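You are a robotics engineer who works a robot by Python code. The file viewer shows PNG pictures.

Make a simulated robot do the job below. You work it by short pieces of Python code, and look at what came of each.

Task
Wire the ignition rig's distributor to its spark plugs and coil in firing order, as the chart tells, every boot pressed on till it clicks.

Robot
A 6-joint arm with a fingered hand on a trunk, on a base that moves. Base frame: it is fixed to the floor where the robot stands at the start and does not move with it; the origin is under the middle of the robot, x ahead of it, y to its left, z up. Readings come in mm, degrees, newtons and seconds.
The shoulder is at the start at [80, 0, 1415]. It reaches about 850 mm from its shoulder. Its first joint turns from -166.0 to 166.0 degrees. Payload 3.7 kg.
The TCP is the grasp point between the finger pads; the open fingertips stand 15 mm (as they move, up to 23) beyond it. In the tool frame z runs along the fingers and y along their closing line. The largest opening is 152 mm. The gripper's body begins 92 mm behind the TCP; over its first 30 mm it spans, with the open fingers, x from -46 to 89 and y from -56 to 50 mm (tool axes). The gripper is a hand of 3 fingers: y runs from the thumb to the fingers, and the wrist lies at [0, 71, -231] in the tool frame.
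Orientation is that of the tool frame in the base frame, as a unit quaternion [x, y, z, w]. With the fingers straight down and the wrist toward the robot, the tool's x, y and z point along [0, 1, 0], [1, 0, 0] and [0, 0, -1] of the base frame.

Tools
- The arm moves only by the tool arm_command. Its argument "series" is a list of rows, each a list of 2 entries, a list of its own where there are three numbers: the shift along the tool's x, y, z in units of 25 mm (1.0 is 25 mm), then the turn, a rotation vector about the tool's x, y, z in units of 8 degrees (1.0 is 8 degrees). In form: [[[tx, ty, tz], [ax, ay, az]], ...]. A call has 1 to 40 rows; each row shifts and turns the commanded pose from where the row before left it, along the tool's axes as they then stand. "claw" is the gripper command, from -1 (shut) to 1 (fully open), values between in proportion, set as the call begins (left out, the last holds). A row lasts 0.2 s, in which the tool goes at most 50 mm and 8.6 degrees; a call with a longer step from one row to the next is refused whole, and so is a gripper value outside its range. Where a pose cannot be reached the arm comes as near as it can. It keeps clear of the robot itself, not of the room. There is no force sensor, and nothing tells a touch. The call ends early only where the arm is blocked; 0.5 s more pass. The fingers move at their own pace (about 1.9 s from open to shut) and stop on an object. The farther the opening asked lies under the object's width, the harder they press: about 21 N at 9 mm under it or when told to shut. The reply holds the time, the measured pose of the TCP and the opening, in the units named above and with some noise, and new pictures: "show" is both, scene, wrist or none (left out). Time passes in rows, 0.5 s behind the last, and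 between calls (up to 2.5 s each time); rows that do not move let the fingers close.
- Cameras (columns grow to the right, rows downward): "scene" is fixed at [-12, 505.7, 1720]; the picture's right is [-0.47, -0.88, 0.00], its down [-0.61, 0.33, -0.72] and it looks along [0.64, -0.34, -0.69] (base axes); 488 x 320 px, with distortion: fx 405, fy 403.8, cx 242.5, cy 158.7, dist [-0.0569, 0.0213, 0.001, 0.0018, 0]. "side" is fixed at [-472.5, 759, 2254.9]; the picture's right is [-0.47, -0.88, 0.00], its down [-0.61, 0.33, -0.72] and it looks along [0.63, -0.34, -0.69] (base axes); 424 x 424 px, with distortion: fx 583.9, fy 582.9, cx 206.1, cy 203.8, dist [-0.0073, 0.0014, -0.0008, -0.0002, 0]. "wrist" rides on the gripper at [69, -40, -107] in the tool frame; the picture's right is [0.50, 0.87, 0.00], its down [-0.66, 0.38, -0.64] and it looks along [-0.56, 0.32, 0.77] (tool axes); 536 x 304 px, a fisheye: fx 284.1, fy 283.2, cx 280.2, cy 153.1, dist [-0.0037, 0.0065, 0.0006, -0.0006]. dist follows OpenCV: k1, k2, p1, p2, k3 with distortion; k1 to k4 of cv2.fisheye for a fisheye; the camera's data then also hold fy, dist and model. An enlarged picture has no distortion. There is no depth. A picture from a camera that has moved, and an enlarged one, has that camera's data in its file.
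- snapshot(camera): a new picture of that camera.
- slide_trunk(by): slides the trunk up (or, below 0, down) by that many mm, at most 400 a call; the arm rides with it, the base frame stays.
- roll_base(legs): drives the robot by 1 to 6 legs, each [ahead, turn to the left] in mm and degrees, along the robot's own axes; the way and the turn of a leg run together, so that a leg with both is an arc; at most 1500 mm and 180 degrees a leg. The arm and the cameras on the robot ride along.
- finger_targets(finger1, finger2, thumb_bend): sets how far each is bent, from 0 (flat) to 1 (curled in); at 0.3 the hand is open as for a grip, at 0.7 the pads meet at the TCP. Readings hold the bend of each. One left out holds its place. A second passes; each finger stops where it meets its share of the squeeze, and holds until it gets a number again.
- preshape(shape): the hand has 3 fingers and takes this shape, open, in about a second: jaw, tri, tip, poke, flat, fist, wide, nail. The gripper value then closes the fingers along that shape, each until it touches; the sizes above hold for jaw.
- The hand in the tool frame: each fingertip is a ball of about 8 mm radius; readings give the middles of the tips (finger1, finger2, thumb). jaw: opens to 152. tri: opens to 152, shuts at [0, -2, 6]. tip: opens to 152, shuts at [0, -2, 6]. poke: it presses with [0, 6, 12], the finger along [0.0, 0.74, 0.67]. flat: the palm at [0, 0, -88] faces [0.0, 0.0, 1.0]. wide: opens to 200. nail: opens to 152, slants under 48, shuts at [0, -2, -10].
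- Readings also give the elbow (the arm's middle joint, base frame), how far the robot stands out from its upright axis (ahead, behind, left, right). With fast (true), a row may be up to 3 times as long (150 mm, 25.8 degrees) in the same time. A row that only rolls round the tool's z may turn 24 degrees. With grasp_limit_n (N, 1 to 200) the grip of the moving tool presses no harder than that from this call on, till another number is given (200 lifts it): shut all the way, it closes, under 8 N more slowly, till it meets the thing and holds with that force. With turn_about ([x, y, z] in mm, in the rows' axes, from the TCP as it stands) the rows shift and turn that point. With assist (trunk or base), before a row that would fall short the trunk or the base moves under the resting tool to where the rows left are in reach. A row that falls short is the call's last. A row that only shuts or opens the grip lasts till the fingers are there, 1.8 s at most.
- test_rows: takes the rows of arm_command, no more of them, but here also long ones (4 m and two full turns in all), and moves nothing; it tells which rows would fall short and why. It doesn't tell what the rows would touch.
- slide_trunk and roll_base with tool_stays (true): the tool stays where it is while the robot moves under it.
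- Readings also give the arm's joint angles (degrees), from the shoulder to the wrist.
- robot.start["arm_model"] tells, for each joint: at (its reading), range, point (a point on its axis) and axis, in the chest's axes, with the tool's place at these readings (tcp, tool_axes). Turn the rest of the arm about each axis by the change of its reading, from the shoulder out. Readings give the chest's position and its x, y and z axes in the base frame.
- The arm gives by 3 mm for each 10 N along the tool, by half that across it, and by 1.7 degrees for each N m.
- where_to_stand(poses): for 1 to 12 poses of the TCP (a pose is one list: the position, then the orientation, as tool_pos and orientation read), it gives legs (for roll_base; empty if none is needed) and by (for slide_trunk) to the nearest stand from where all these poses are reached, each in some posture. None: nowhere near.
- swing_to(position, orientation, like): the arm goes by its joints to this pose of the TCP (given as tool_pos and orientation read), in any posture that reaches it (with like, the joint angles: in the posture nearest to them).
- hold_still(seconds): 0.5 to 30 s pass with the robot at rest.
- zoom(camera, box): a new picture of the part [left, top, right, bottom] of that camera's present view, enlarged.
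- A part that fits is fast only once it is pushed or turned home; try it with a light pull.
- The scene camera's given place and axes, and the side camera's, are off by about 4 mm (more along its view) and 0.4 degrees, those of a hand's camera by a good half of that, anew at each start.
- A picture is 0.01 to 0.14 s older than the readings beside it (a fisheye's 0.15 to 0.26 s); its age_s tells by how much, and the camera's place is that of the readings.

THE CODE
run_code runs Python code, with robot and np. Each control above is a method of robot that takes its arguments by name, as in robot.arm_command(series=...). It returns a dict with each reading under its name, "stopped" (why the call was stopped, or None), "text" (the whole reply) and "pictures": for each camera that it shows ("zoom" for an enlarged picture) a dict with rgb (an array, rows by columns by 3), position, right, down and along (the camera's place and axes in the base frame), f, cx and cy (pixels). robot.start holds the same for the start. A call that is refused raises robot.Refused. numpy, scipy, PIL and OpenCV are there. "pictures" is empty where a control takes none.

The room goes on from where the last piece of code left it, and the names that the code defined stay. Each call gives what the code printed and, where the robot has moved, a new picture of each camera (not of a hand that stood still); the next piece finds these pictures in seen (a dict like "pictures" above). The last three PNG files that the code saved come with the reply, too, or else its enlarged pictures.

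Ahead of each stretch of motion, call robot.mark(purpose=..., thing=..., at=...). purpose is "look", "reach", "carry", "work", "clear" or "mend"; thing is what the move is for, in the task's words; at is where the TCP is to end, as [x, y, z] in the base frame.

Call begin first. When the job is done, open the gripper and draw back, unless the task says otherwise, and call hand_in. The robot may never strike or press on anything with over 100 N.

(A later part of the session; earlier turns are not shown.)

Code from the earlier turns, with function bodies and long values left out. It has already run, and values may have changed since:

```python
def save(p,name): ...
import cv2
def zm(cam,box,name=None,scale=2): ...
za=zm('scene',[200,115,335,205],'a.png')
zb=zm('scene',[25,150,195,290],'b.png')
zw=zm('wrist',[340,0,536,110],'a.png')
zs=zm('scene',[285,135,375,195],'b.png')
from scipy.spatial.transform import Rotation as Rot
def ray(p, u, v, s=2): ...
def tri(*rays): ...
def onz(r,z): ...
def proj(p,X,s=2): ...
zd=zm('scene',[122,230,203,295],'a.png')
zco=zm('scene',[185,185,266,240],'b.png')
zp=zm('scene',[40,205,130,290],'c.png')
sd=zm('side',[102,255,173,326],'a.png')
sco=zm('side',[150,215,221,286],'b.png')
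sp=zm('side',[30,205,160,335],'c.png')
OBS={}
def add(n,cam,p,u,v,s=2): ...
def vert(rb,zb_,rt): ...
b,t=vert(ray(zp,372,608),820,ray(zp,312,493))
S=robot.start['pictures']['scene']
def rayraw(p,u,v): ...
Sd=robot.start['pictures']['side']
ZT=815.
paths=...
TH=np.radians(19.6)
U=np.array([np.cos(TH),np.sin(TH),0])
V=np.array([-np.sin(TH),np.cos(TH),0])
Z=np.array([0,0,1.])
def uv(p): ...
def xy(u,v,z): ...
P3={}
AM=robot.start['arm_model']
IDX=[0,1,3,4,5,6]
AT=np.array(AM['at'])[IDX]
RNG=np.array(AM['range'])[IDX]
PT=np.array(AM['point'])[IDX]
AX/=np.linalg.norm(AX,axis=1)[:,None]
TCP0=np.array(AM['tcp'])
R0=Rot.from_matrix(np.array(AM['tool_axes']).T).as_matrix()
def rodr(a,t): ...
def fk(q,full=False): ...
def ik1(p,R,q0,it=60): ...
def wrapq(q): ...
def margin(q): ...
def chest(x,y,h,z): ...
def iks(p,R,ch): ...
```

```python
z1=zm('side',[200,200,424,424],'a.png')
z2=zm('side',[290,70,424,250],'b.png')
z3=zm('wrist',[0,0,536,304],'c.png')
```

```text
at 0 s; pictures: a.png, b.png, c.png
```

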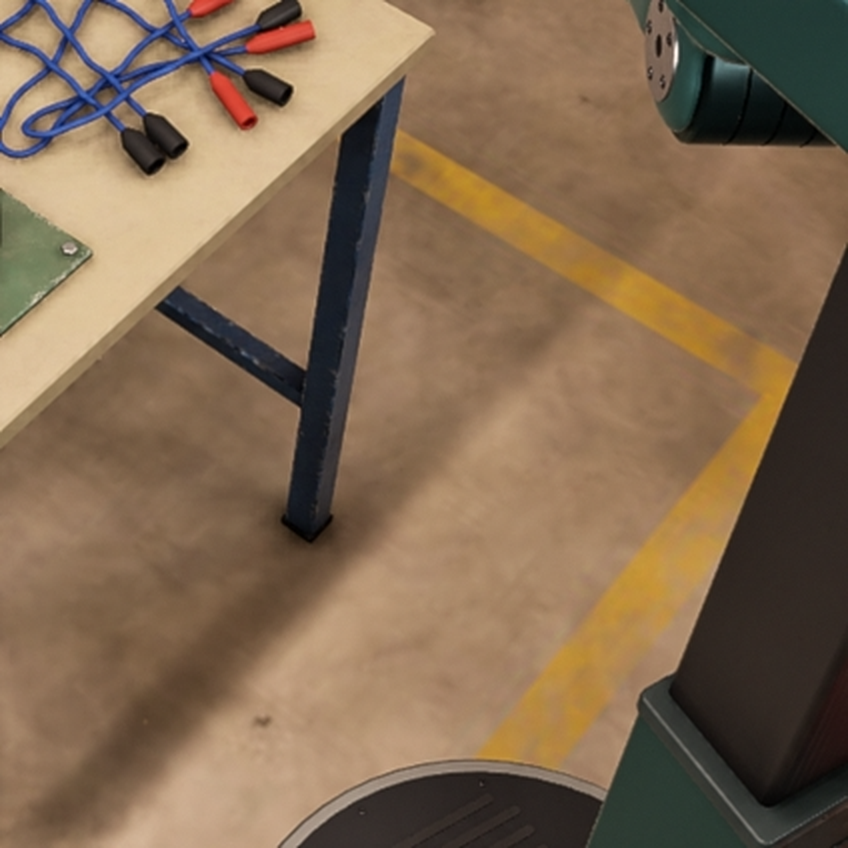

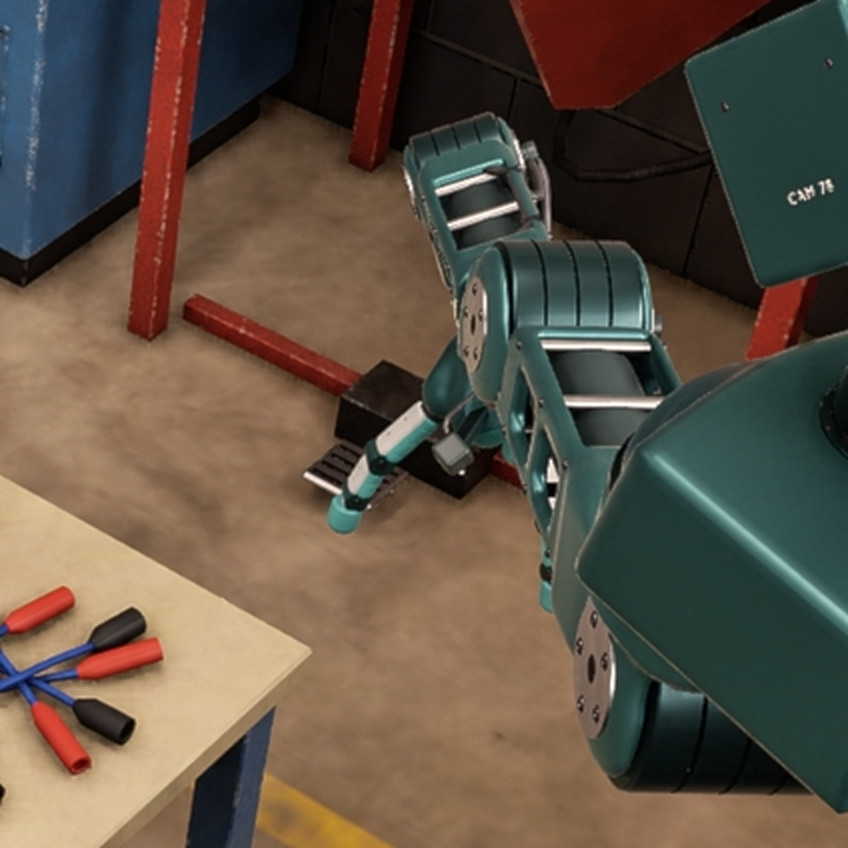

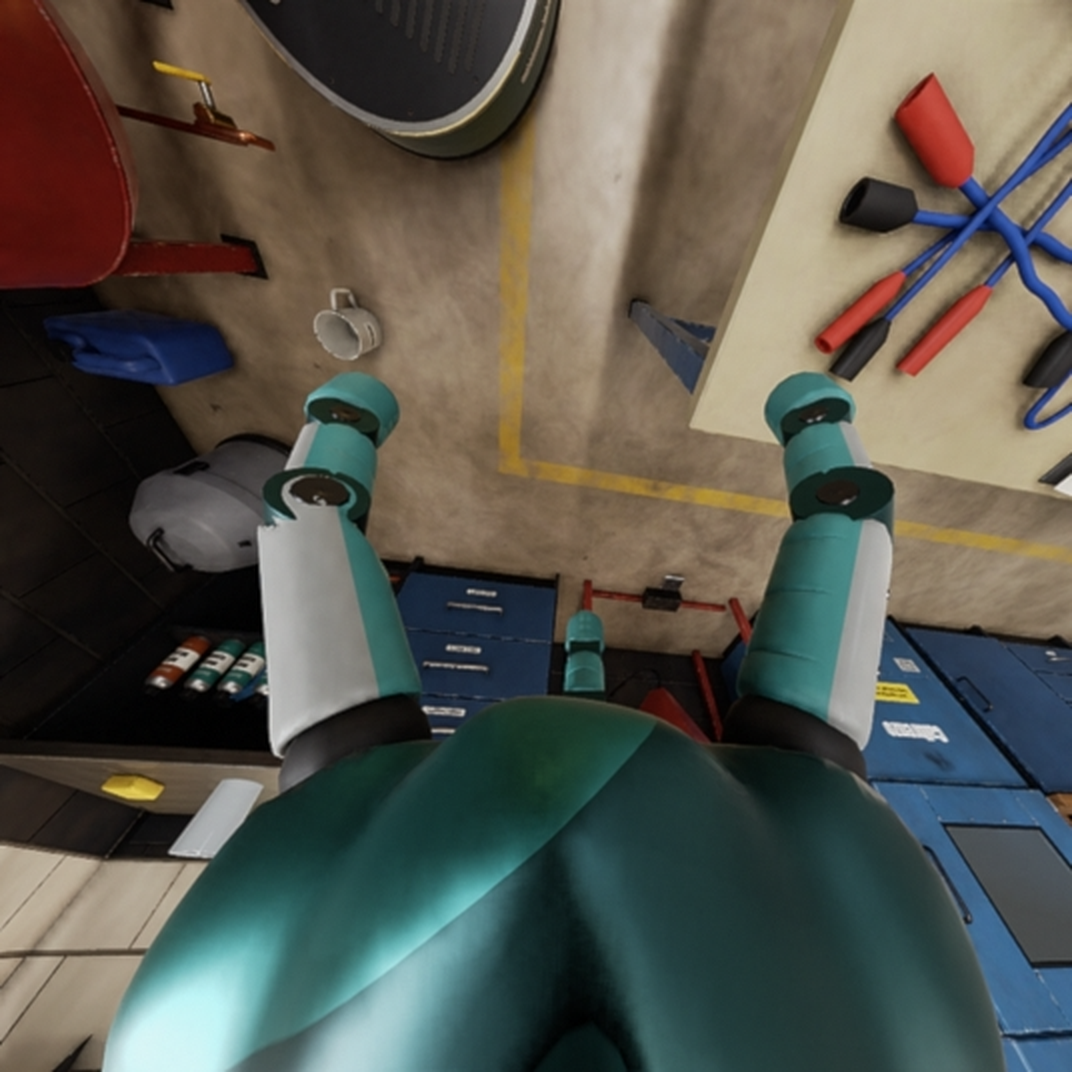

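```python
def dirv(az): az=np.radians(az); return U*np.cos(az)+V*np.sin(az)   # azimuth in table frame
def Rpick(d,al):
    a=np.radians(al); z=-Z*np.cos(a)-d*np.sin(a); x=d*np.cos(a)-Z*np.sin(a); return np.stack([x,np.cross(z,x),z],1)
def Rins(az,al):
    a=np.radians(al); h=dirv(az); z=h*np.cos(a)-Z*np.sin(a); x=Z*np.cos(a)+h*np.sin(a); return np.stack([x,np.cross(z,x),z],1)
AL=25
poses={'e_blk':(xy(616,-395,826),Rpick(dirv(80),AL)),'d_red':(xy(580,-274,824),Rpick(dirv(-23),AL)),'a_red':(xy(870,-148,824),Rpick(dirv(-90),AL)),
'b2':(xy(597,-199,826),Rpick(dirv(-15),AL)),'c_red':(xy(673,-372,824),Rpick(dirv(78),AL)),'a_blk':(xy(793,-138,826),Rpick(dirv(-84),AL)),
'T4@135':(xy(695,222,925),Rins(135,AL)),'T4@150':(xy(695,222,925),Rins(150,AL)),'T4@-135':(xy(695,222,925),Rins(-135,AL)),'C@0':(xy(658,222,938),Rins(0,AL)),'C@90':(xy(658,222,938),Rins(90,AL)),'T1@0':(xy(621,222,925),Rins(0,AL)),'T1@30':(xy(621,222,925),Rins(30,AL)),
'T2@55':(xy(658,185,925),Rins(55,AL)),'T3@-55':(xy(658,259,925),Rins(-55,AL)),'T3@-90':(xy(658,259,925),Rins(-90,AL)),'coil@0':(xy(651,21,950),Rins(0,AL)),'coil@60':(xy(651,21,950),Rins(60,AL)),
'P1@0':(xy(843,346,940),Rins(0,AL)),'P1@-30':(xy(843,346,940),Rins(-30,AL)),'P2@-40':(xy(843,259,940),Rins(-40,AL)),'P3@45':(xy(843,172,940),Rins(45,AL)),'P4@30':(xy(843,85,940),Rins(30,AL))}
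for (bu,bv,h,zc) in [(260,0,20,1350),(300,20,20,1350),(300,20,20,1420),(300,60,20,1280)]:
    b=xy(bu,bv,0); ch=chest(b[0],b[1],h,zc); print('stand',bu,bv,zc)
    for n,(p,R) in poses.items():
        s=iks(p,R,ch); print('  ',n,[ (q.round(0).astype(int).tolist(),int(margin(q))) for q in s[:1]])
```

```text
stand 260 0 1350
   e_blk [([41, 34, 53, -40, -110, -28], 4)]
   d_red [([52, 35, 49, 29, -122, 78], -6)]
   a_red []
   b2 [([42, 26, 67, 33, -127, 85], -12)]
   c_red [([35, 47, 26, -34, -104, -13], 10)]
   a_blk [([32, 30, 60, 43, -72, 144], 27)]
   T4@135 []
   T4@150 []
   T4@-135 []
   C@0 [([-54, -19, 121, -20, -33, 127], 26)]
   C@90 [([-1, 15, 83, 72, -131, 12], -16)]
   T1@0 [([-64, -22, 120, -38, -34, 147], 24)]
   T1@30 [([-22, -26, 122, 62, -56, 39], 24)]
   T2@55 [([7, -7, 108, 73, -107, 23], 8)]
   T3@-55 [([-70, 20, 73, -71, -84, -169], 2)]
   T3@-90 []
   coil@0 [([27, -32, 131, 67, -74, 32], 16)]
   coil@60 [([37, 6, 99, 78, -141, 17], -25)]
   P1@0 [([-43, 18, 80, 0, -27, 107], 64)]
   P1@-30 [([-53, 35, 51, 114, 43, 1], 12)]
   P2@-40 [([-48, 27, 65, 117, 50, -3], 5)]
   P3@45 [([4, 19, 79, 71, -94, 23], 21)]
   P4@30 [([13, 12, 89, 71, -89, 28], 25)]
stand 300 20 1350
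   e_blk [([46, 30, 59, -42, -109, -34], 6)]
   d_red [([57, 33, 53, 26, -125, 73], -10)]
   a_red [([33, 39, 42, 45, -62, 142], 30)]
   b2 [([47, 23, 72, 30, -132, 80], -16)]
   c_red [([40, 38, 44, -38, -109, -22], 6)]
   a_blk [([37, 25, 68, 44, -78, 143], 29)]
   T4@135 []
   T4@150 []
   T4@-135 []
   C@0 [([-62, -26, 125, -34, -34, 142], 21)]
   C@90 [([2, 9, 93, 75, -135, 14], -20)]
   T1@0 [([-76, -28, 124, 127, 41, -17], 14)]
   T1@30 [([-20, -34, 126, 65, -56, 33], 20)]
   T2@55 [([13, -13, 113, 74, -112, 20], 2)]
   T3@-55 [([-74, 14, 82, -71, -89, -170], 1)]
   T3@-90 [([-65, 39, 40, -66, -107, -145], 8)]
   coil@0 [([49, -36, 132, 71, -93, 23], 14)]
   coil@60 [([44, 3, 103, 79, -148, 16], -32)]
   P1@0 [([-45, 10, 91, -4, -30, 111], 56)]
   P1@-30 [([-56, 26, 67, 119, 48, -6], 6)]
   P2@-40 [([-51, 19, 78, 120, 54, -8], 0)]
   P3@45 [([8, 12, 89, 72, -98, 25], 16)]
   P4@30 [([18, 6, 97, 72, -95, 29], 20)]
stand 300 20 1420
   e_blk [([46, 38, 28, -40, -91, -18], 23)]
   d_red []
   a_red []
   b2 [([47, 26, 51, 25, -116, 70], -1)]
   c_red []
   a_blk [([37, 29, 45, 48, -64, 128], 42)]
   T4@135 []
   T4@150 []
   T4@-135 []
   C@0 [([-62, -24, 109, 127, 23, -16], 31)]
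   C@90 [([2, 9, 77, 61, -129, -5], -14)]
   T1@0 [([-76, -26, 107, 111, 34, 4], 21)]
   T1@30 [([-20, -31, 109, 75, -51, 17], 34)]
   T2@55 [([13, -12, 97, 69, -107, 5], 7)]
   T3@-55 [([-74, 17, 63, -72, -84, -155], 17)]
   T3@-90 []
   coil@0 [([49, -34, 116, 71, -89, 9], 26)]
   coil@60 [([44, 3, 87, 59, -142, -9], -27)]
   P1@0 [([-45, 11, 74, -8, -15, 116], 56)]
   P1@-30 [([-56, 30, 44, 101, 41, 19], 13)]
   P2@-40 [([-51, 21, 59, 107, 48, 12], 7)]
   P3@45 [([8, 13, 72, 71, -93, 10], 21)]
   P4@30 [([18, 7, 81, 71, -90, 14], 25)]
stand 300 60 1280
   e_blk [([49, 36, 64, -46, -114, -44], 0)]
   d_red [([59, 40, 56, 28, -135, 76], -20)]
   a_red [([37, 42, 51, 42, -74, 148], 23)]
   b2 [([51, 29, 76, 34, -143, 84], -27)]
   c_red [([43, 43, 51, -42, -115, -33], 0)]
   a_blk [([41, 30, 74, 44, -89, 148], 24)]
   T4@135 [([-7, 42, 50, 27, -161, -44], -45)]
   T4@150 [([-12, 52, 28, -1, -152, -74], -36)]
   T4@-135 [([-41, 54, 24, -57, -125, -134], -9)]
   C@0 [([-52, -30, 143, -14, -43, 120], 4)]
   C@90 [([8, 11, 105, 93, -143, 35], -28)]
   T1@0 [([-70, -34, 142, -38, -45, 145], 5)]
   T1@30 [([3, -35, 142, 68, -82, 38], 5)]
   T2@55 [([22, -9, 125, 84, -124, 36], -9)]
   T3@-55 [([-73, 9, 104, -71, -93, 173], 0)]
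   T3@-90 [([-63, 29, 75, -75, -113, -170], 1)]
   coil@0 [([61, -27, 144, 78, -110, 39], 3)]
   coil@60 [([49, 11, 108, 105, -152, 43], -36)]
   P1@0 [([-40, 8, 109, 3, -47, 103], 37)]
   P1@-30 [([-53, 21, 91, -47, -57, 153], 19)]
   P2@-40 [([-47, 16, 99, -49, -61, 153], 18)]
   P3@45 [([14, 15, 100, 77, -108, 38], 7)]
   P4@30 [([24, 11, 106, 76, -104, 40], 10)]
at 0 s; pictures: none, as the robot has not moved
```

```python
pz,Rz0,ptsz,axsz=fk([0,90,0,0,0,0],True)
print(axsz.round(3).tolist(),Rz0.round(3).tolist())
WT=Rz0.T@(ptsz[4]-pz); print('wrist in tool',WT)
L1=np.hypot(341,35);L2=np.hypot(262,35);a1=np.arctan2(35,341);a2=np.arctan2(-35,262)
def ika(p,R,sh,h):
    # sh: shoulder position (base frame), h heading
    C=rodr(Z,np.radians(h)); w=C.T@(p+R@WT-sh); Rl=C.T@R
    az=np.arctan2(w[1],w[0]); r=np.hypot(w[0],w[1]); D=np.hypot(r,w[2])
    c=(D*D-L1*L1-L2*L2)/(2*L1*L2)
    if abs(c)>1: return []
    g=np.arccos(c); e1=np.arctan2(w[2],r)-np.arctan2(L2*np.sin(g),L1+L2*np.cos(g))
    t2=e1-a1; t3=g+a1-a2
    Rf=rodr(Z,az)@rodr(np.array([0,-1.,0]),t2+t3)
    M=Rf.T@Rl@Rz0.T   # = Rx(s4 q4) Ry(s5 q5) Rx(s6 q6)
    e=Rot.from_matrix(M).as_euler('XYX',degrees=True)
    s=np.array([axsz[3][0],axsz[4][1],axsz[5][0]]).round()
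    out=[]
    for ee in (e,np.array([e[0]+180,-e[1],e[2]+180])):
        out.append(wrapq(np.r_[-np.degrees(az),np.degrees(t2)+90,np.degrees(t3),ee*s]))
    return sorted(out,key=lambda q:-margin(q))
import warnings; warnings.filterwarnings('ignore')
p,R=poses['P1@0']; b=xy(300,20,1350); print(ika(p,R,b+xy(80,0,0),20),iks(p,R,chest(b[0],b[1],20,1350)))
def mg(q): return min(margin(q),(q[2]-20))
def best(p,R,su,sv,h=90+19.6,zs=range(1250,1480,25)):
    o=[(mg(q),z,q) for z in zs for q in ika(p,R,xy(su,sv,z),h)[:1]]
    return max(o,key=lambda t:t[0]) if o else (-99,0,None)
poses['T4@-125']=(xy(695,222,925),Rins(-125,AL)); poses['T4@120']=(xy(695,222,925),Rins(120,AL)); poses['T3@-70']=(xy(658,259,925),Rins(-70,AL))
svs=list(range(-300,351,75))
for su in (300,380):
    print('su',su,' '*3,svs)
    for n,(p,R) in poses.items(): print('%8s'%n,' '.join('%4d/%4d'%best(p,R,su,sv)[:2] for sv in svs))
```

```text
[[0.0, -0.0, -1.0], [-0.0, -1.0, 0.0], [-0.0, -1.0, 0.0], [1.0, -0.0, 0.0], [-0.0, -1.0, 0.0], [1.0, 0.0, 0.0]] [[0.0, -0.643, 0.766], [1.0, 0.0, 0.0], [-0.0, 0.766, 0.643]]
wrist in tool [  -0.1   70.7 -230.5]
[array([-44.7,  10.5,  90.7,  -4.4, -30.1, 111.3]), array([-44.7,  10.5,  90.7, 175.6,  30.1, -68.7])] [array([-44.7,  10.4,  90.9,  -4.2, -30.2, 111.1]), array([-44.7,  10.4,  90.9, 175.8,  30.2, -68.9])]
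su 300     [-300, -225, -150, -75, 0, 75, 150, 225, 300]
   e_blk    8/1475    7/1475   10/1450    8/1400   10/1350    5/1250  -99/   0  -99/   0  -99/   0
   d_red   27/1475   22/1475   15/1450    9/1425    2/1350   -4/1250  -99/   0  -99/   0  -99/   0
   a_red    8/1350   12/1350   12/1350   14/1300   14/1250  -99/   0  -99/   0  -99/   0  -99/   0
      b2   30/1475   25/1475   17/1475   12/1450    7/1400   -2/1325  -99/   0  -99/   0  -99/   0
   c_red    0/1425    0/1400    0/1375    4/1350    0/1275  -99/   0  -99/   0  -99/   0  -99/   0
   a_blk   16/1425   14/1425   21/1425   24/1375   26/1325   26/1250  -99/   0  -99/   0  -99/   0
  T4@135  -99/   0  -99/   0  -99/   0  -99/   0  -99/   0  -99/   0  -99/   0  -99/   0  -99/   0
  T4@150  -99/   0  -99/   0  -99/   0  -99/   0  -99/   0  -99/   0  -99/   0  -99/   0  -99/   0
 T4@-135  -99/   0  -99/   0  -99/   0  -99/   0  -99/   0  -99/   0    0/1250    5/1300   12/1325
     C@0   26/1250   36/1250   38/1300   40/1475   50/1450   47/1475   44/1475   47/1475   29/1450
    C@90   18/1300   15/1375    9/1400    7/1450    0/1450   -6/1450  -16/1425  -20/1400  -26/1350
    T1@0   22/1375   30/1250   34/1275   35/1475   44/1475   43/1475   40/1475   40/1450   20/1425
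   T1@30   63/1325   62/1400   61/1450   56/1475   51/1475   40/1475   20/1475    6/1475   -1/1475
   T2@55   55/1350   50/1400   42/1450   32/1475   19/1475    7/1475    0/1475   -1/1475  -11/1425
  T3@-55  -99/   0  -99/   0  -99/   0   15/1350   22/1425   27/1475   19/1475   18/1250   19/1300
  T3@-90  -99/   0  -99/   0  -99/   0  -99/   0   10/1250   17/1350   22/1425   24/1450   24/1475
  coil@0   37/1350   40/1425   47/1475   43/1475   44/1475   32/1450   19/1450   11/1450    6/1425
 coil@60   34/1475   22/1475    9/1475   -1/1475   -8/1475   -9/1475  -17/1425  -24/1350  -99/   0
    P1@0  -99/   0  -99/   0   27/1250   52/1250   61/1275   63/1350   60/1375   62/1400   61/1400
  P1@-30  -99/   0  -99/   0  -99/   0    0/1250   15/1325   27/1250   38/1250   45/1300   58/1400
  P2@-40  -99/   0  -99/   0  -99/   0    6/1300   15/1250   26/1250   37/1250   43/1300   56/1375
   P3@45   37/1250   44/1275   40/1350   34/1375   27/1400   19/1400   10/1400    4/1350   -4/1275
   P4@30   58/1275   54/1325   49/1375   41/1425   33/1425   25/1425   17/1400    9/1350    1/1275
 T4@-125  -99/   0  -99/   0  -99/   0  -99/   0  -99/   0  -99/   0    3/1275   11/1350   18/1375
  T4@120  -99/   0  -99/   0  -99/   0  -99/   0  -99/   0  -32/1250  -99/   0  -99/   0  -99/   0
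  T3@-70  -99/   0  -99/   0  -99/   0   12/1250   16/1350   23/1425   28/1475   21/1475   18/1250
su 380     [-300, -225, -150, -75, 0, 75, 150, 225, 300]
   e_blk   -2/1475    2/1475    9/1475   16/1475   17/1425   16/1350    7/1250  -99/   0  -99/   0
   d_red   21/1475   13/1475   10/1475   14/1475    5/1425   -5/1325  -99/   0  -99/   0  -99/   0
   a_red   16/1450   19/1450   18/1425   24/1400   26/1350   25/1275  -99/   0  -99/   0  -99/   0
      b2   28/1475   18/1475   11/1475    9/1475    6/1450    0/1400   -2/1325  -99/   0  -99/   0
   c_red    3/1475    7/1475    9/1475    9/1425    8/1375    6/1300  -99/   0  -99/   0  -99/   0
   a_blk   17/1475   17/1475   30/1475   34/1450   35/1400   32/1325   25/1275  -99/   0  -99/   0
  T4@135  -99/   0  -99/   0  -99/   0  -26/1275  -34/1300  -34/1325  -35/1325  -29/1325  -35/1275
  T4@150  -99/   0  -99/   0  -99/   0  -99/   0  -36/1250  -40/1275  -34/1300  -30/1300  -28/1275
 T4@-135  -99/   0  -99/   0  -99/   0  -99/   0  -99/   0   -7/1300    0/1375    6/1400   15/1425
     C@0   20/1250   28/1250   30/1275   25/1475   33/1475   37/1475   32/1475   27/1425    8/1425
    C@90   26/1375   21/1425   17/1475    6/1475   -3/1475  -12/1475  -17/1475  -14/1475  -24/1425
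    T1@0   15/1250   22/1250   27/1250   20/1275   21/1475   31/1450   28/1475    7/1375   -3/1400
   T1@30   60/1350   63/1425   57/1475   47/1475   39/1475   37/1475    7/1475   -6/1475  -12/1475
   T2@55   62/1375   59/1425   50/1475   34/1475   17/1475    1/1475   -9/1475  -14/1475   -9/1475
  T3@-55  -99/   0  -99/   0   10/1250   19/1375   23/1450   26/1475   21/1475   20/1475   20/1475
  T3@-90  -99/   0  -99/   0  -99/   0  -99/   0    6/1325   12/1400   20/1475   25/1475   23/1475
  coil@0   25/1300   27/1475   39/1475   31/1475   33/1475   10/1425    1/1450   -3/1425   -5/1425
 coil@60   39/1475   23/1475    6/1475   -7/1475  -17/1475  -21/1475  -16/1475  -27/1400  -35/1300
    P1@0  -99/   0   11/1250   39/1250   50/1250   56/1350   61/1425   63/1450   60/1475   60/1475
  P1@-30  -99/   0  -99/   0  -99/   0    6/1325   15/1250   25/1250   35/1250   35/1325   47/1400
  P2@-40  -99/   0  -99/   0    5/1275   11/1375   18/1450   25/1250   30/1250   35/1325   47/1400
   P3@45   53/1300   51/1350   45/1400   38/1450   29/1475   20/1475   14/1475    2/1425   -5/1375
   P4@30   62/1350   62/1400   54/1450   44/1475   32/1475   22/1475   16/1475    6/1425    1/1375
 T4@-125  -99/   0  -99/   0  -99/   0  -99/   0  -99/   0   -2/1325    4/1400   12/1425   21/1450
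  T4@120  -99/   0  -99/   0  -14/1300  -16/1350  -19/1375  -25/1375  -26/1375  -30/1350  -36/1300
  T3@-70  -99/   0  -99/   0  -99/   0   16/1300   20/1400   25/1450   27/1475   22/1475   20/1475
at 0 s; pictures: none, as the robot has not moved
```

```python
print('NR leg foot',uv(onz(ray(z1,308,525),0)), uv(onz(ray(z3,640,310),0)))
for zz in (200,250,300):
    P=np.array([onz(ray(z3,*q),zz)[:2] for q in [(245,0),(300,75),(400,135),(470,115),(530,40),(545,0)]]+[onz(ray(z1,*q),zz)[:2] for q in [(280,848),(380,778),(490,762),(605,793)]])
    print(zz,P.round(0).tolist())
z4=zm('side',[0,300,200,424],'a.png')
def quat(R): return Rot.from_matrix(R).as_quat()
LAST={'r':robot.start}
def cur():
    r=LAST['r']; return np.array(r['tool_pos'],float),Rot.from_quat(r['orientation']).as_matrix()
def row(p0,R0_,p1,R1):
    return [(R0_.T@(p1-p0)/25).tolist(),(np.degrees(Rot.from_matrix(R0_.T@R1).as_rotvec())/8).tolist()]
def rel(p,R,bu,bv,h,zc):
    # pose as it would lie for the robot standing where it is now
    C=rodr(Z,np.radians(h)); b=xy(bu,bv,zc); return C.T@(p-b)+np.array([0,0,1413.6]),C.T@R
p0,R0_=cur()
for n,sv,zc in [('e_blk',-100,1400),('b2',-100,1450),('T4@-125',260,1360),('C@0',-30,1430)]:
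    p,R=rel(*poses[n],310,sv-80,109.6,zc)
    r=robot.where_to_stand(poses=[list(p)+list(quat(R))]); print(n,r['text'],ika(*poses[n],xy(310,sv,zc),109.6)[:1])
```

```text
NR leg foot [ 538.4 -438.2    0. ] [ 542.2 -449.     0. ]
200 [[-148.0, -224.0], [-73.0, -261.0], [88.0, -245.0], [193.0, -157.0], [256.0, -31.0], [262.0, 14.0], [264.0, 81.0], [277.0, -45.0], [239.0, -151.0], [159.0, -231.0]]
250 [[-115.0, -224.0], [-43.0, -259.0], [109.0, -244.0], [208.0, -161.0], [268.0, -41.0], [274.0, 2.0], [246.0, 98.0], [259.0, -26.0], [222.0, -129.0], [144.0, -207.0]]
300 [[-82.0, -224.0], [-14.0, -258.0], [129.0, -243.0], [224.0, -164.0], [280.0, -52.0], [285.0, -11.0], [228.0, 114.0], [241.0, -6.0], [205.0, -107.0], [129.0, -183.0]]
e_blk legs: [[0.0, -45.0], [212.1, 0.0], [0.0, 15.0]]
by: -100.0 [array([ 118.3,   28.8,   50.5,  -33.3, -111.8,  -12.5])]
b2 legs: [[-150.0, 0.0]]
by: -100.0 [array([ 118. ,   24.9,   45.6,   34.4, -101.6,   83.7])]
T4@-125 legs: []
by: -300.0 [array([  68.8,   35.9,   43.7,  -68.7,  -99.1, -148.9])]
C@0 legs: []
by: 0.0 [array([ 37.5, -11. ,  97. , -31.8, -17.7, 140.4])]
at 0 s; pictures: scene, wrist, side, a.png
```

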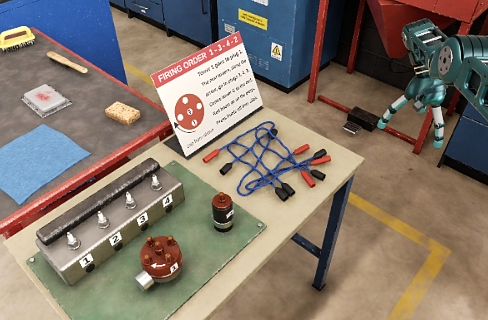

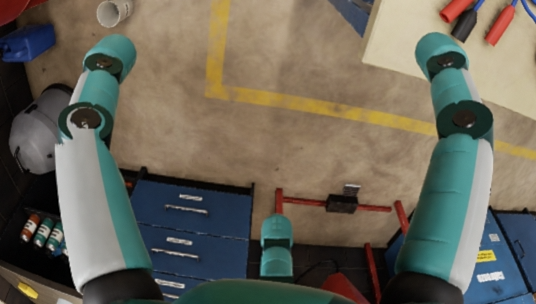

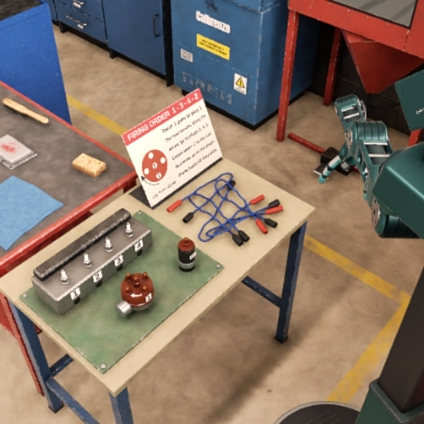

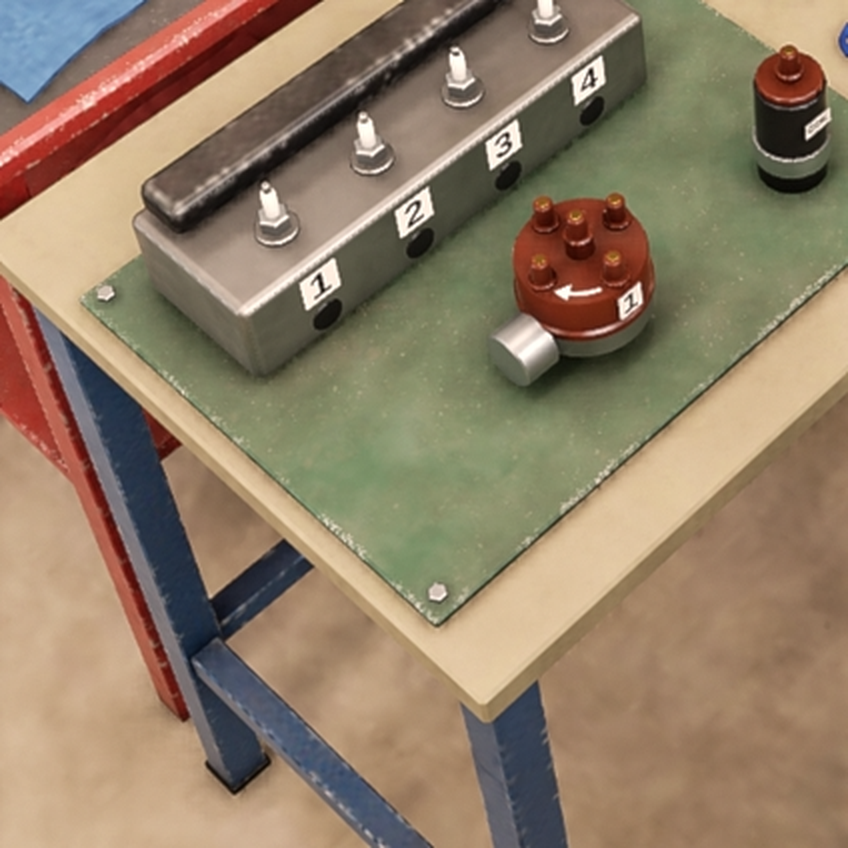

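```python
def test_from_start(p,R,bu,bv,h,zc):
    p,R=rel(p,R,bu,bv,h,zc)
    # go by joint-interpolated via points
    q1=ika(p,R,np.array([80,0,1413.6]),0)[0]; q0=np.array([30.3,72.6,8.4,-21,-115,-33.4]); rows=[]; pa,Ra=cur()
    for t in np.linspace(0,1,7)[1:]:
        pb,Rb=fk(q0+(q1-q0)*t); pb=pb+np.array([0,0,1413.6]); rows.append(row(pa,Ra,pb,Rb)); pa,Ra=pb,Rb
    return q1,robot.test_rows(series=rows)['text']
for n,sv,zc,h in [('e_blk',-100,1400,109.6),('e_blk',-100,1400,19.6),('b2',-100,1450,109.6),('T4@-125',260,1360,109.6)]:
    C=rodr(Z,np.radians(h)); b=uv(xy(310,sv,0)-C@np.array([80,0,0]))
    print(n,h,*test_from_start(*poses[n],b[0],b[1],h,zc),sep='\n  ')
```

```text
e_blk
  109.6
  [ 118.3   28.8   50.5  -33.3 -111.8  -12.5]
  would fall short: row 2, 3, 4, 5, 6 (row 2: joint 3 at its end (1 is at the shoulder); short by 115.0 mm and 13.0 degrees; another posture of the arm reaches the last pose; with assist the robot looks for a place from which the rows are in reach)
fingertips at the last pose, as now bent (base frame): [[-161.0, -358.0, 803.0], [-291.0, -335.0, 865.0], [-204.0, -222.0, 834.0]]
e_blk
  19.6
  [  28.3   28.8   50.5  -33.3 -111.8  -12.5]
  would fall short: row 4, 5, 6 (row 4: joint 3 at its end (1 is at the shoulder); short by 42.0 mm and 4.0 degrees; another posture of the arm reaches the last pose; with assist the robot looks for a place from which the rows are in reach)
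fingertips at the last pose, as now bent (base frame): [[437.0, -239.0, 804.0], [414.0, -370.0, 865.0], [302.0, -283.0, 834.0]]
b2
  109.6
  [ 118.    24.9   45.6   34.4 -101.6   83.7]
  would fall short: row 4, 5, 6 (row 4: joint 3 at its end (1 is at the shoulder); short by 112.0 mm and 31.0 degrees; another posture of the arm reaches the last pose; with assist the robot looks for a place from which the rows are in reach)
fingertips at the last pose, as now bent (base frame): [[-77.0, -337.0, 753.0], [-43.0, -209.0, 815.0], [62.0, -306.0, 784.0]]
T4@-125
  109.6
  [  68.8   35.9   43.7  -68.7  -99.1 -148.9]
  would fall short: row 4, 5, 6 (row 4: joint 3 at its end (1 is at the shoulder); short by 79.0 mm and 12.0 degrees; another posture of the arm reaches the last pose; with assist the robot looks for a place from which the rows are in reach)
fingertips at the last pose, as now bent (base frame): [[35.0, -330.0, 1042.0], [85.0, -365.0, 910.0], [-12.0, -450.0, 976.0]]
at 0 s; pictures: scene, wrist, side
```

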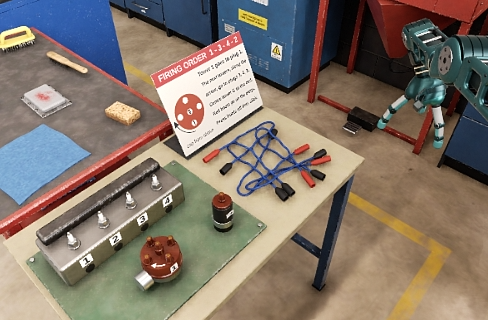

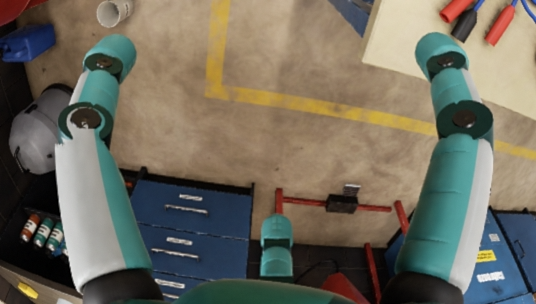

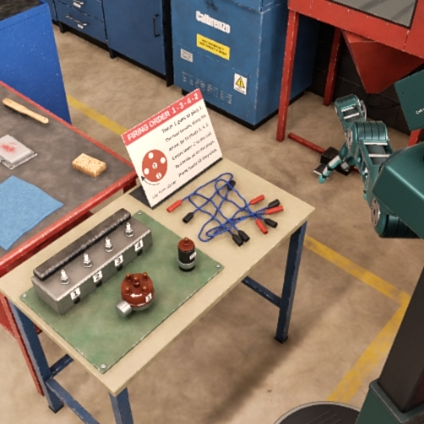

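```python
pe=poses['e_blk'][0]
for dz in (0,60,100,140):
  for az in (80,60,45):
    R=Rpick(dirv(az),AL); p=pe+Z*dz
    print(dz,az,[ika(p,R,np.array([330+80*np.cos(np.radians(h)),80*np.sin(np.radians(h)),zc]),h)[:1] for h,zc in ((0,1414),(109.6,1414))])
```

```text
0 80 [[array([   9.2,   11.4,   74.9,  -35.3, -117.3,  -17.3])], []]
0 60 [[array([  11.9,   18.8,   64. ,  -23.9, -122.8,    2. ])], []]
0 45 [[array([  14.8,   24.1,   55.4,  -13.9, -123.6,   16.8])], []]
60 80 [[array([   9.2,   10.5,   89.2,  -40.6, -127.9,  -27.1])], [array([ 125.6,   35. ,   49.5,  -37.9, -111.8,  -22.1])]]
60 60 [[array([  11.9,   17.2,   79.6,  -29. , -135.4,   -6.1])], []]
60 45 [[array([  14.8,   21.7,   72.6,  -17.3, -137.9,   11.6])], []]
100 80 [[array([   9.2,   11.3,   96.9,  -45.6, -134.1,  -34.7])], [array([ 125.6,   33.6,   60.9,  -40.9, -119.5,  -29.1])]]
100 60 [[array([  11.9,   17.6,   87.7,  -34.2, -142.6,  -12.8])], [array([ 127.2,   44.5,   40. ,  -28.2, -121.8,   -4.9])]]
100 45 [[array([  14.8,   21.8,   81.1,  -21. , -146. ,    7. ])], []]
140 80 [[array([   9.2,   13. ,  103.5,  -52.3, -139.5,  -43.8])], [array([ 125.6,   33.8,   69.2,  -44.6, -125.8,  -36. ])]]
140 60 [[array([  11.9,   19. ,   94.4,  -41.5, -149. ,  -21.7])], [array([ 127.2,   42.8,   52.2,  -32.1, -130.9,  -11.4])]]
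140 45 [[array([  14.8,   23. ,   88. ,  -26.5, -153.4,    0.6])], [array([ 129.2,   51.3,   34.8,  -19.2, -128.5,    8.9])]]
at 0 s; pictures: none, as the robot has not moved
```

```python
BX=350
for dz in (110,):
  for az in (100,115,130):
   for roll in (0,15,25):
    R=Rpick(dirv(az),15); R=rodr(dirv(az),np.radians(-roll))@R; p=pe+Z*dz
    o=[ika(p,R,np.array([BX+80*np.cos(np.radians(h)),80*np.sin(np.radians(h)),1414]),h)[:1] for h in (0,55,109.6)]
    print(dz,az,roll,uv(p+R@WT).round(),[q[0].round().astype(int).tolist() if q else None for q in o])
```

```text
110 100 0 [ 675. -324. 1159.] [[14, 6, 109, -48, -128, -64], [77, 15, 97, -46, -120, -68], [130, 27, 77, -44, -116, -60]]
110 100 15 [ 616. -334. 1169.] [[22, 0, 118, -33, -121, -62], [85, 10, 106, -31, -116, -67], [136, 21, 90, -30, -113, -60]]
110 100 25 [ 576. -342. 1168.] [[29, -3, 122, -22, -115, -61], [92, 7, 110, -21, -111, -67], [141, 18, 95, -21, -109, -60]]
110 115 0 [ 655. -311. 1159.] [[14, 2, 114, -48, -118, -76], [78, 11, 103, -46, -111, -80], [130, 23, 85, -45, -108, -74]]
110 115 15 [ 600. -336. 1169.] [[25, -1, 120, -31, -113, -76], [88, 9, 108, -29, -108, -81], [138, 20, 92, -29, -106, -75]]
110 115 25 [ 564. -354. 1168.] [[33, -3, 122, -19, -110, -78], [95, 8, 109, -17, -106, -82], [144, 18, 95, -18, -103, -76]]
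110 130 0 [ 632. -304. 1159.] [[16, -1, 118, -45, -108, -88], [80, 8, 107, -42, -101, -93], [131, 19, 91, -42, -99, -87]]
110 130 15 [ 586. -343. 1169.] [[28, -2, 121, -27, -106, -91], [90, 8, 109, -25, -101, -96], [140, 19, 94, -26, -99, -90]]
110 130 25 [ 555. -369. 1168.] [[37, -2, 121, -15, -105, -94], [97, 9, 107, -13, -101, -98], [146, 19, 93, -15, -98, -91]]
at 0 s; pictures: none, as the robot has not moved
```

```python
def rd(r,show=True):
    LAST['r']=r
    if show:
        print('t',r['time_s'],'stop',r['stopped'],'pos',r['tool_pos'],'uv',uv(np.array(r['tool_pos'])),'q',r['joint angles'],'bend',r['bend'],'tips',r['fingertips'],'w',r['gripper_width'],'chest',r['chest position'],'base',r['robot x, y, heading'])
    return r
def q7(q): return [float(q[0]),float(q[1]),0.0]+[float(x) for x in q[2:]]
Rh=Rpick(dirv(130),15); ph=pe+Z*115
p=ph-np.array([BX,0,0]); q=ika(p,Rh,np.array([80,0,1414]),0)[0]; print(q)
robot.mark(purpose='reach',thing='black boot of the first lead',at=ph.tolist())
r=rd(robot.swing_to(position=p.tolist(),orientation=quat(Rh).tolist(),like=q7(q)))
print(r['text'])
```

```text
[  15.5   -1.   118.8  -45.2 -108.7  -88.4]
t 3.7 stop None pos [361.7, -165.8, 940.3] uv [ 285.1 -277.5  940.3] q [15.6, -1.0, 0.0, 119.0, -45.2, -108.7, -88.7] bend [0.3, 0.3, 0.3] tips [[72.6, 43.2, 6.3], [-73.4, 41.5, 6.5], [-0.1, -83.8, 5.3]] w 151.9 chest [-0.6, -0.4, 1412.5] base [-0.8, -2.5, -0.0]
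time_s: 3.7
tool_pos: [361.7, -165.8, 940.3]
orientation: [0.258, 0.957, -0.035, 0.126]
gripper_width: 151.9
shape: jaw
bend: [0.3, 0.3, 0.3]
fingertips: [[72.6, 43.2, 6.3], [-73.4, 41.5, 6.5], [-0.1, -83.8, 5.3]]
joint angles: [15.6, -1.0, 0.0, 119.0, -45.2, -108.7, -88.7]
elbow: [108.7, -9.6, 1067.4]
trunk travel left (down, up): [-775.0, 65.0]
robot x, y, heading: [-0.8, -2.5, -0.0]
stands out: [456.0, 268.0, 304.0, 304.0]
chest position: [-0.6, -0.4, 1412.5]
chest axes: [[1.0, 0.0, 0.0], [0.0, 1.0, 0.0001], [0.0, -0.0001, 1.0]]
at 4 s; pictures: scene, wrist, side
```

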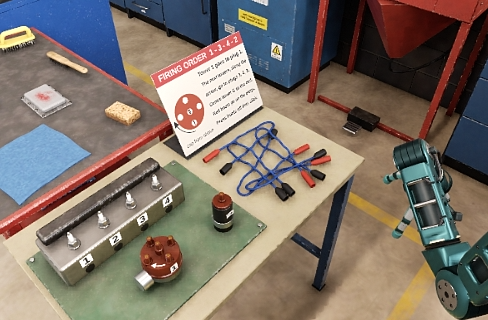

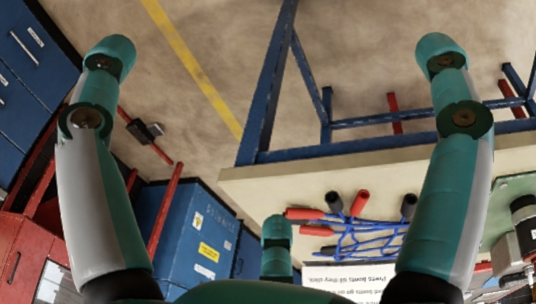

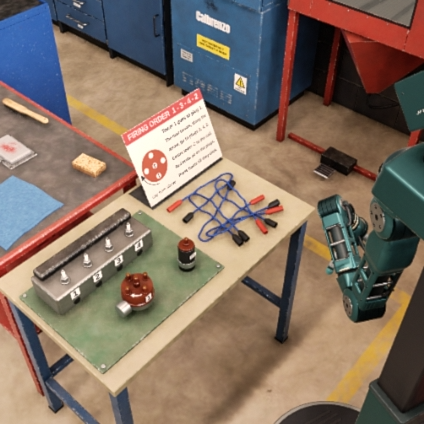

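```python
VIEWS={}
def zw_(box,name,key,scale=2):
    z=zm('wrist',box,name,scale); z['tcp']=cur(); VIEWS[key]=z; return z
w1a=zw_([215,150,425,270],'a.png','w1a')
w1b=zw_([480,170,536,304],'b.png','w1b')
W=seen['wrist']
for n,q in [('NRleg top',(247,160)),('NR foot',(290,0)),('rail far',(328,122)),('rail far2',(430,113))]:
    o,d=rayraw(W,*q); print(n,[uv(o+d*((uu-o@U)/(d@U))) for uu in (540,980)])
```

```text
NRleg top [array([ 540. , -463.7,  748.2]), array([ 980. , -759.8,  393.3])]
NR foot [array([ 540. , -462. ,   38.1]), array([  980. ,  -756.1, -1224.5])]
rail far [array([ 540. , -320.9,  686. ]), array([ 980. , -434.6,  251.6])]
rail far2 [array([ 540. , -146.3,  696.9]), array([980. , -36.7, 276.3])]
at 4 s; pictures: a.png, b.png
```

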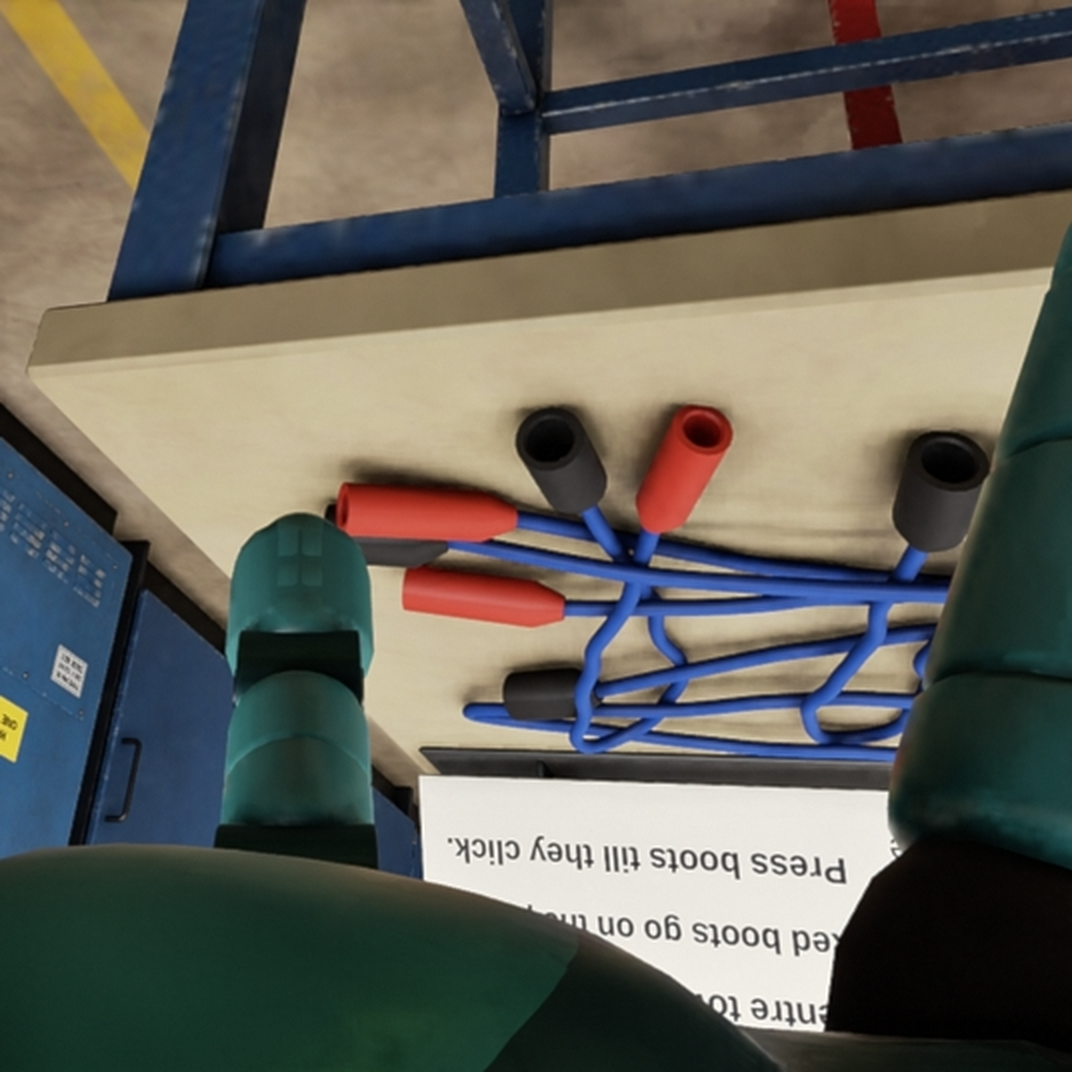

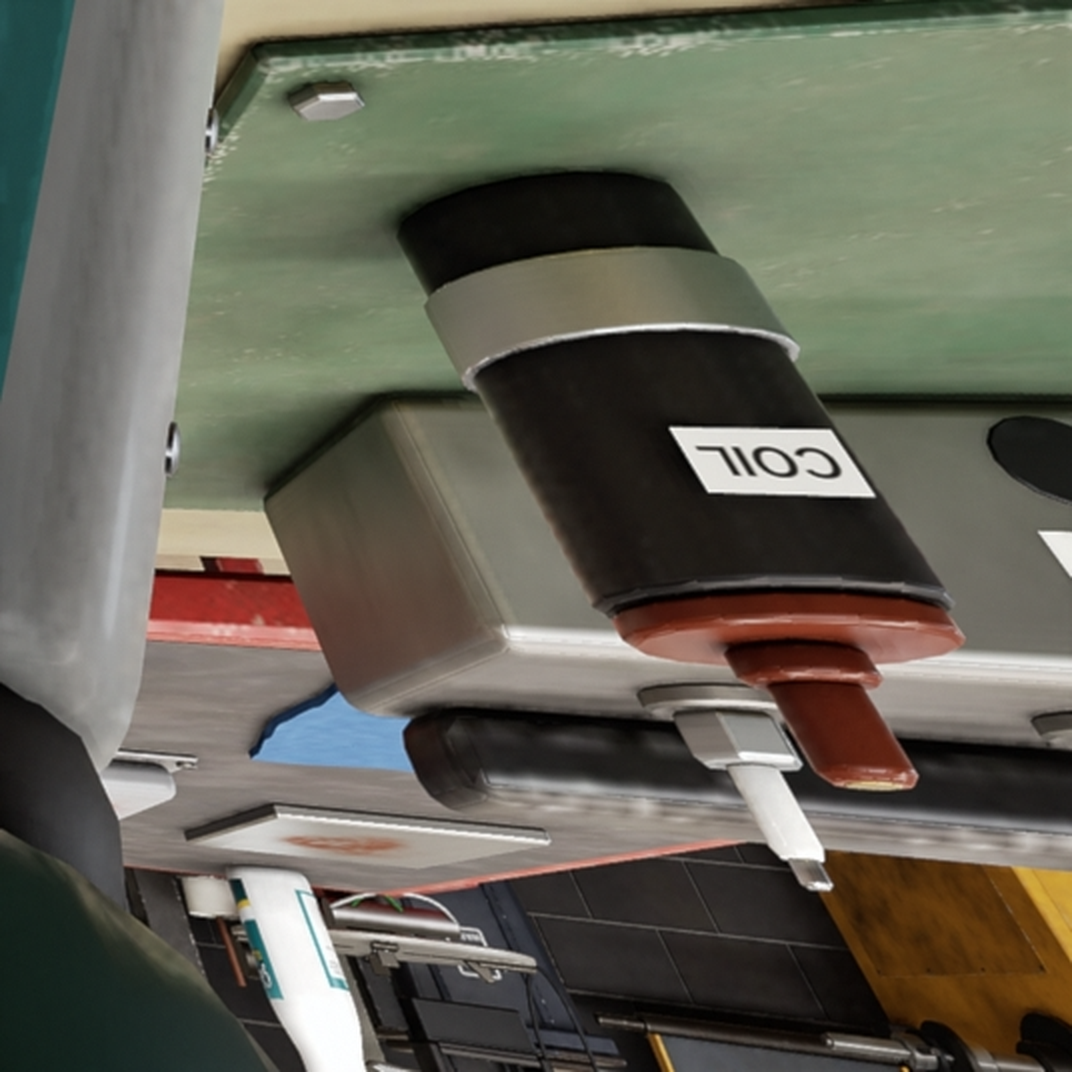

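```python
def add(n,cam,p,u,v,s=2): OBS.setdefault(n,[]).append((cam,{k:p[k] for k in('position','right','down','along','f','cx','cy','tcp') if k in p},u,v,s))
zw['tcp']=(np.array(robot.start['tool_pos']),Rot.from_quat(robot.start['orientation']).as_matrix())
for n,a,b in [('corner',(84,686),(856,252)),('db_m',(505,100),(421,453)),('db_n',(665,140),(282,383)),('er_n',(634,291),(286,307)),('eb_n',(594,405),(317,241)),('cr_n',(853,323),(103,197)),('er_m',(426,474),(490,247))]:
    add(n,'wrist',zw,*a); add(n,'scene',zs,*b)
add('dr_m','scene',zs,306,542)
for n,a in [('corner',(32,375)),('db_m',(549,437)),('dr_m',(703,430)),('er_n',(516,518)),('er_m',(344,510)),('cr_n',(564,608)),('eb_n',(447,545))]: add(n,'wrist',w1a,*a)
for n,a in [('coil',(877,786)),('P4',(819,888)),('boltNR',(330,108))]: add(n,'wrist',w1b,*a)
for n,o in OBS.items():
    o=[x for x in o if x[0]!='side']
    if len(o)>1: x,e=tri(*[ray(p,u,v,s) for c,p,u,v,s in o]); print(n,x,uv(x),e)
r=rd(robot.roll_base(legs=[[BX,0]]))
w2=zw_([150,20,420,290],'a.png','w2')
```

```text
coil [607.9 236.7 952.7] [652.1  19.1 952.7] [1.46, 1.46]
boltNR [559.2 149.6 826.7] [577.  -46.6 826.7] [1.94, 1.94]
P4 [751.5 365.1 951.5] [830.4  91.8 951.5] [1.98, 1.98]
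corner [ 634.6 -284.5  817.1] [ 502.4 -480.9  817.1] [0.56, 1.57, 1.09]
db_m [ 619.7 -109.7  828.5] [ 547.  -311.3  828.5] [0.72, 1.27, 1.53]
db_n [663.9 -91.5 826.1] [ 594.8 -308.9  826.1] [1.52, 1.52]
er_n [ 691.1 -112.9  824.1] [ 613.2 -338.2  824.1] [1.44, 1.7, 1.12]
eb_n [ 706.8 -135.7  829. ] [ 620.3 -364.9  829. ] [0.56, 2.69, 2.56]
cr_n [750.5 -87.  831.4] [ 677.8 -333.7  831.4] [0.88, 1.95, 1.79]
er_m [ 674.7 -174.4  835. ] [ 577.1 -390.6  835. ] [0.25, 1.77, 1.57]
dr_m [610.6 -64.2 824.3] [ 553.7 -265.3  824.3] [2.05, 2.05]
t 6.4 stop None pos [718.2, -169.8, 940.6] uv [ 619.6 -400.9  940.6] q [15.5, -1.0, 0.0, 119.0, -45.2, -108.8, -88.7] bend [0.3, 0.3, 0.3] tips [[72.6, 43.2, 6.3], [-73.4, 41.5, 6.5], [-0.1, -83.8, 5.3]] w 151.9 chest [356.3, -1.3, 1413.7] base [350.0, 1.2, -0.4]
at 6 s; pictures: scene, wrist, side, a.png
```

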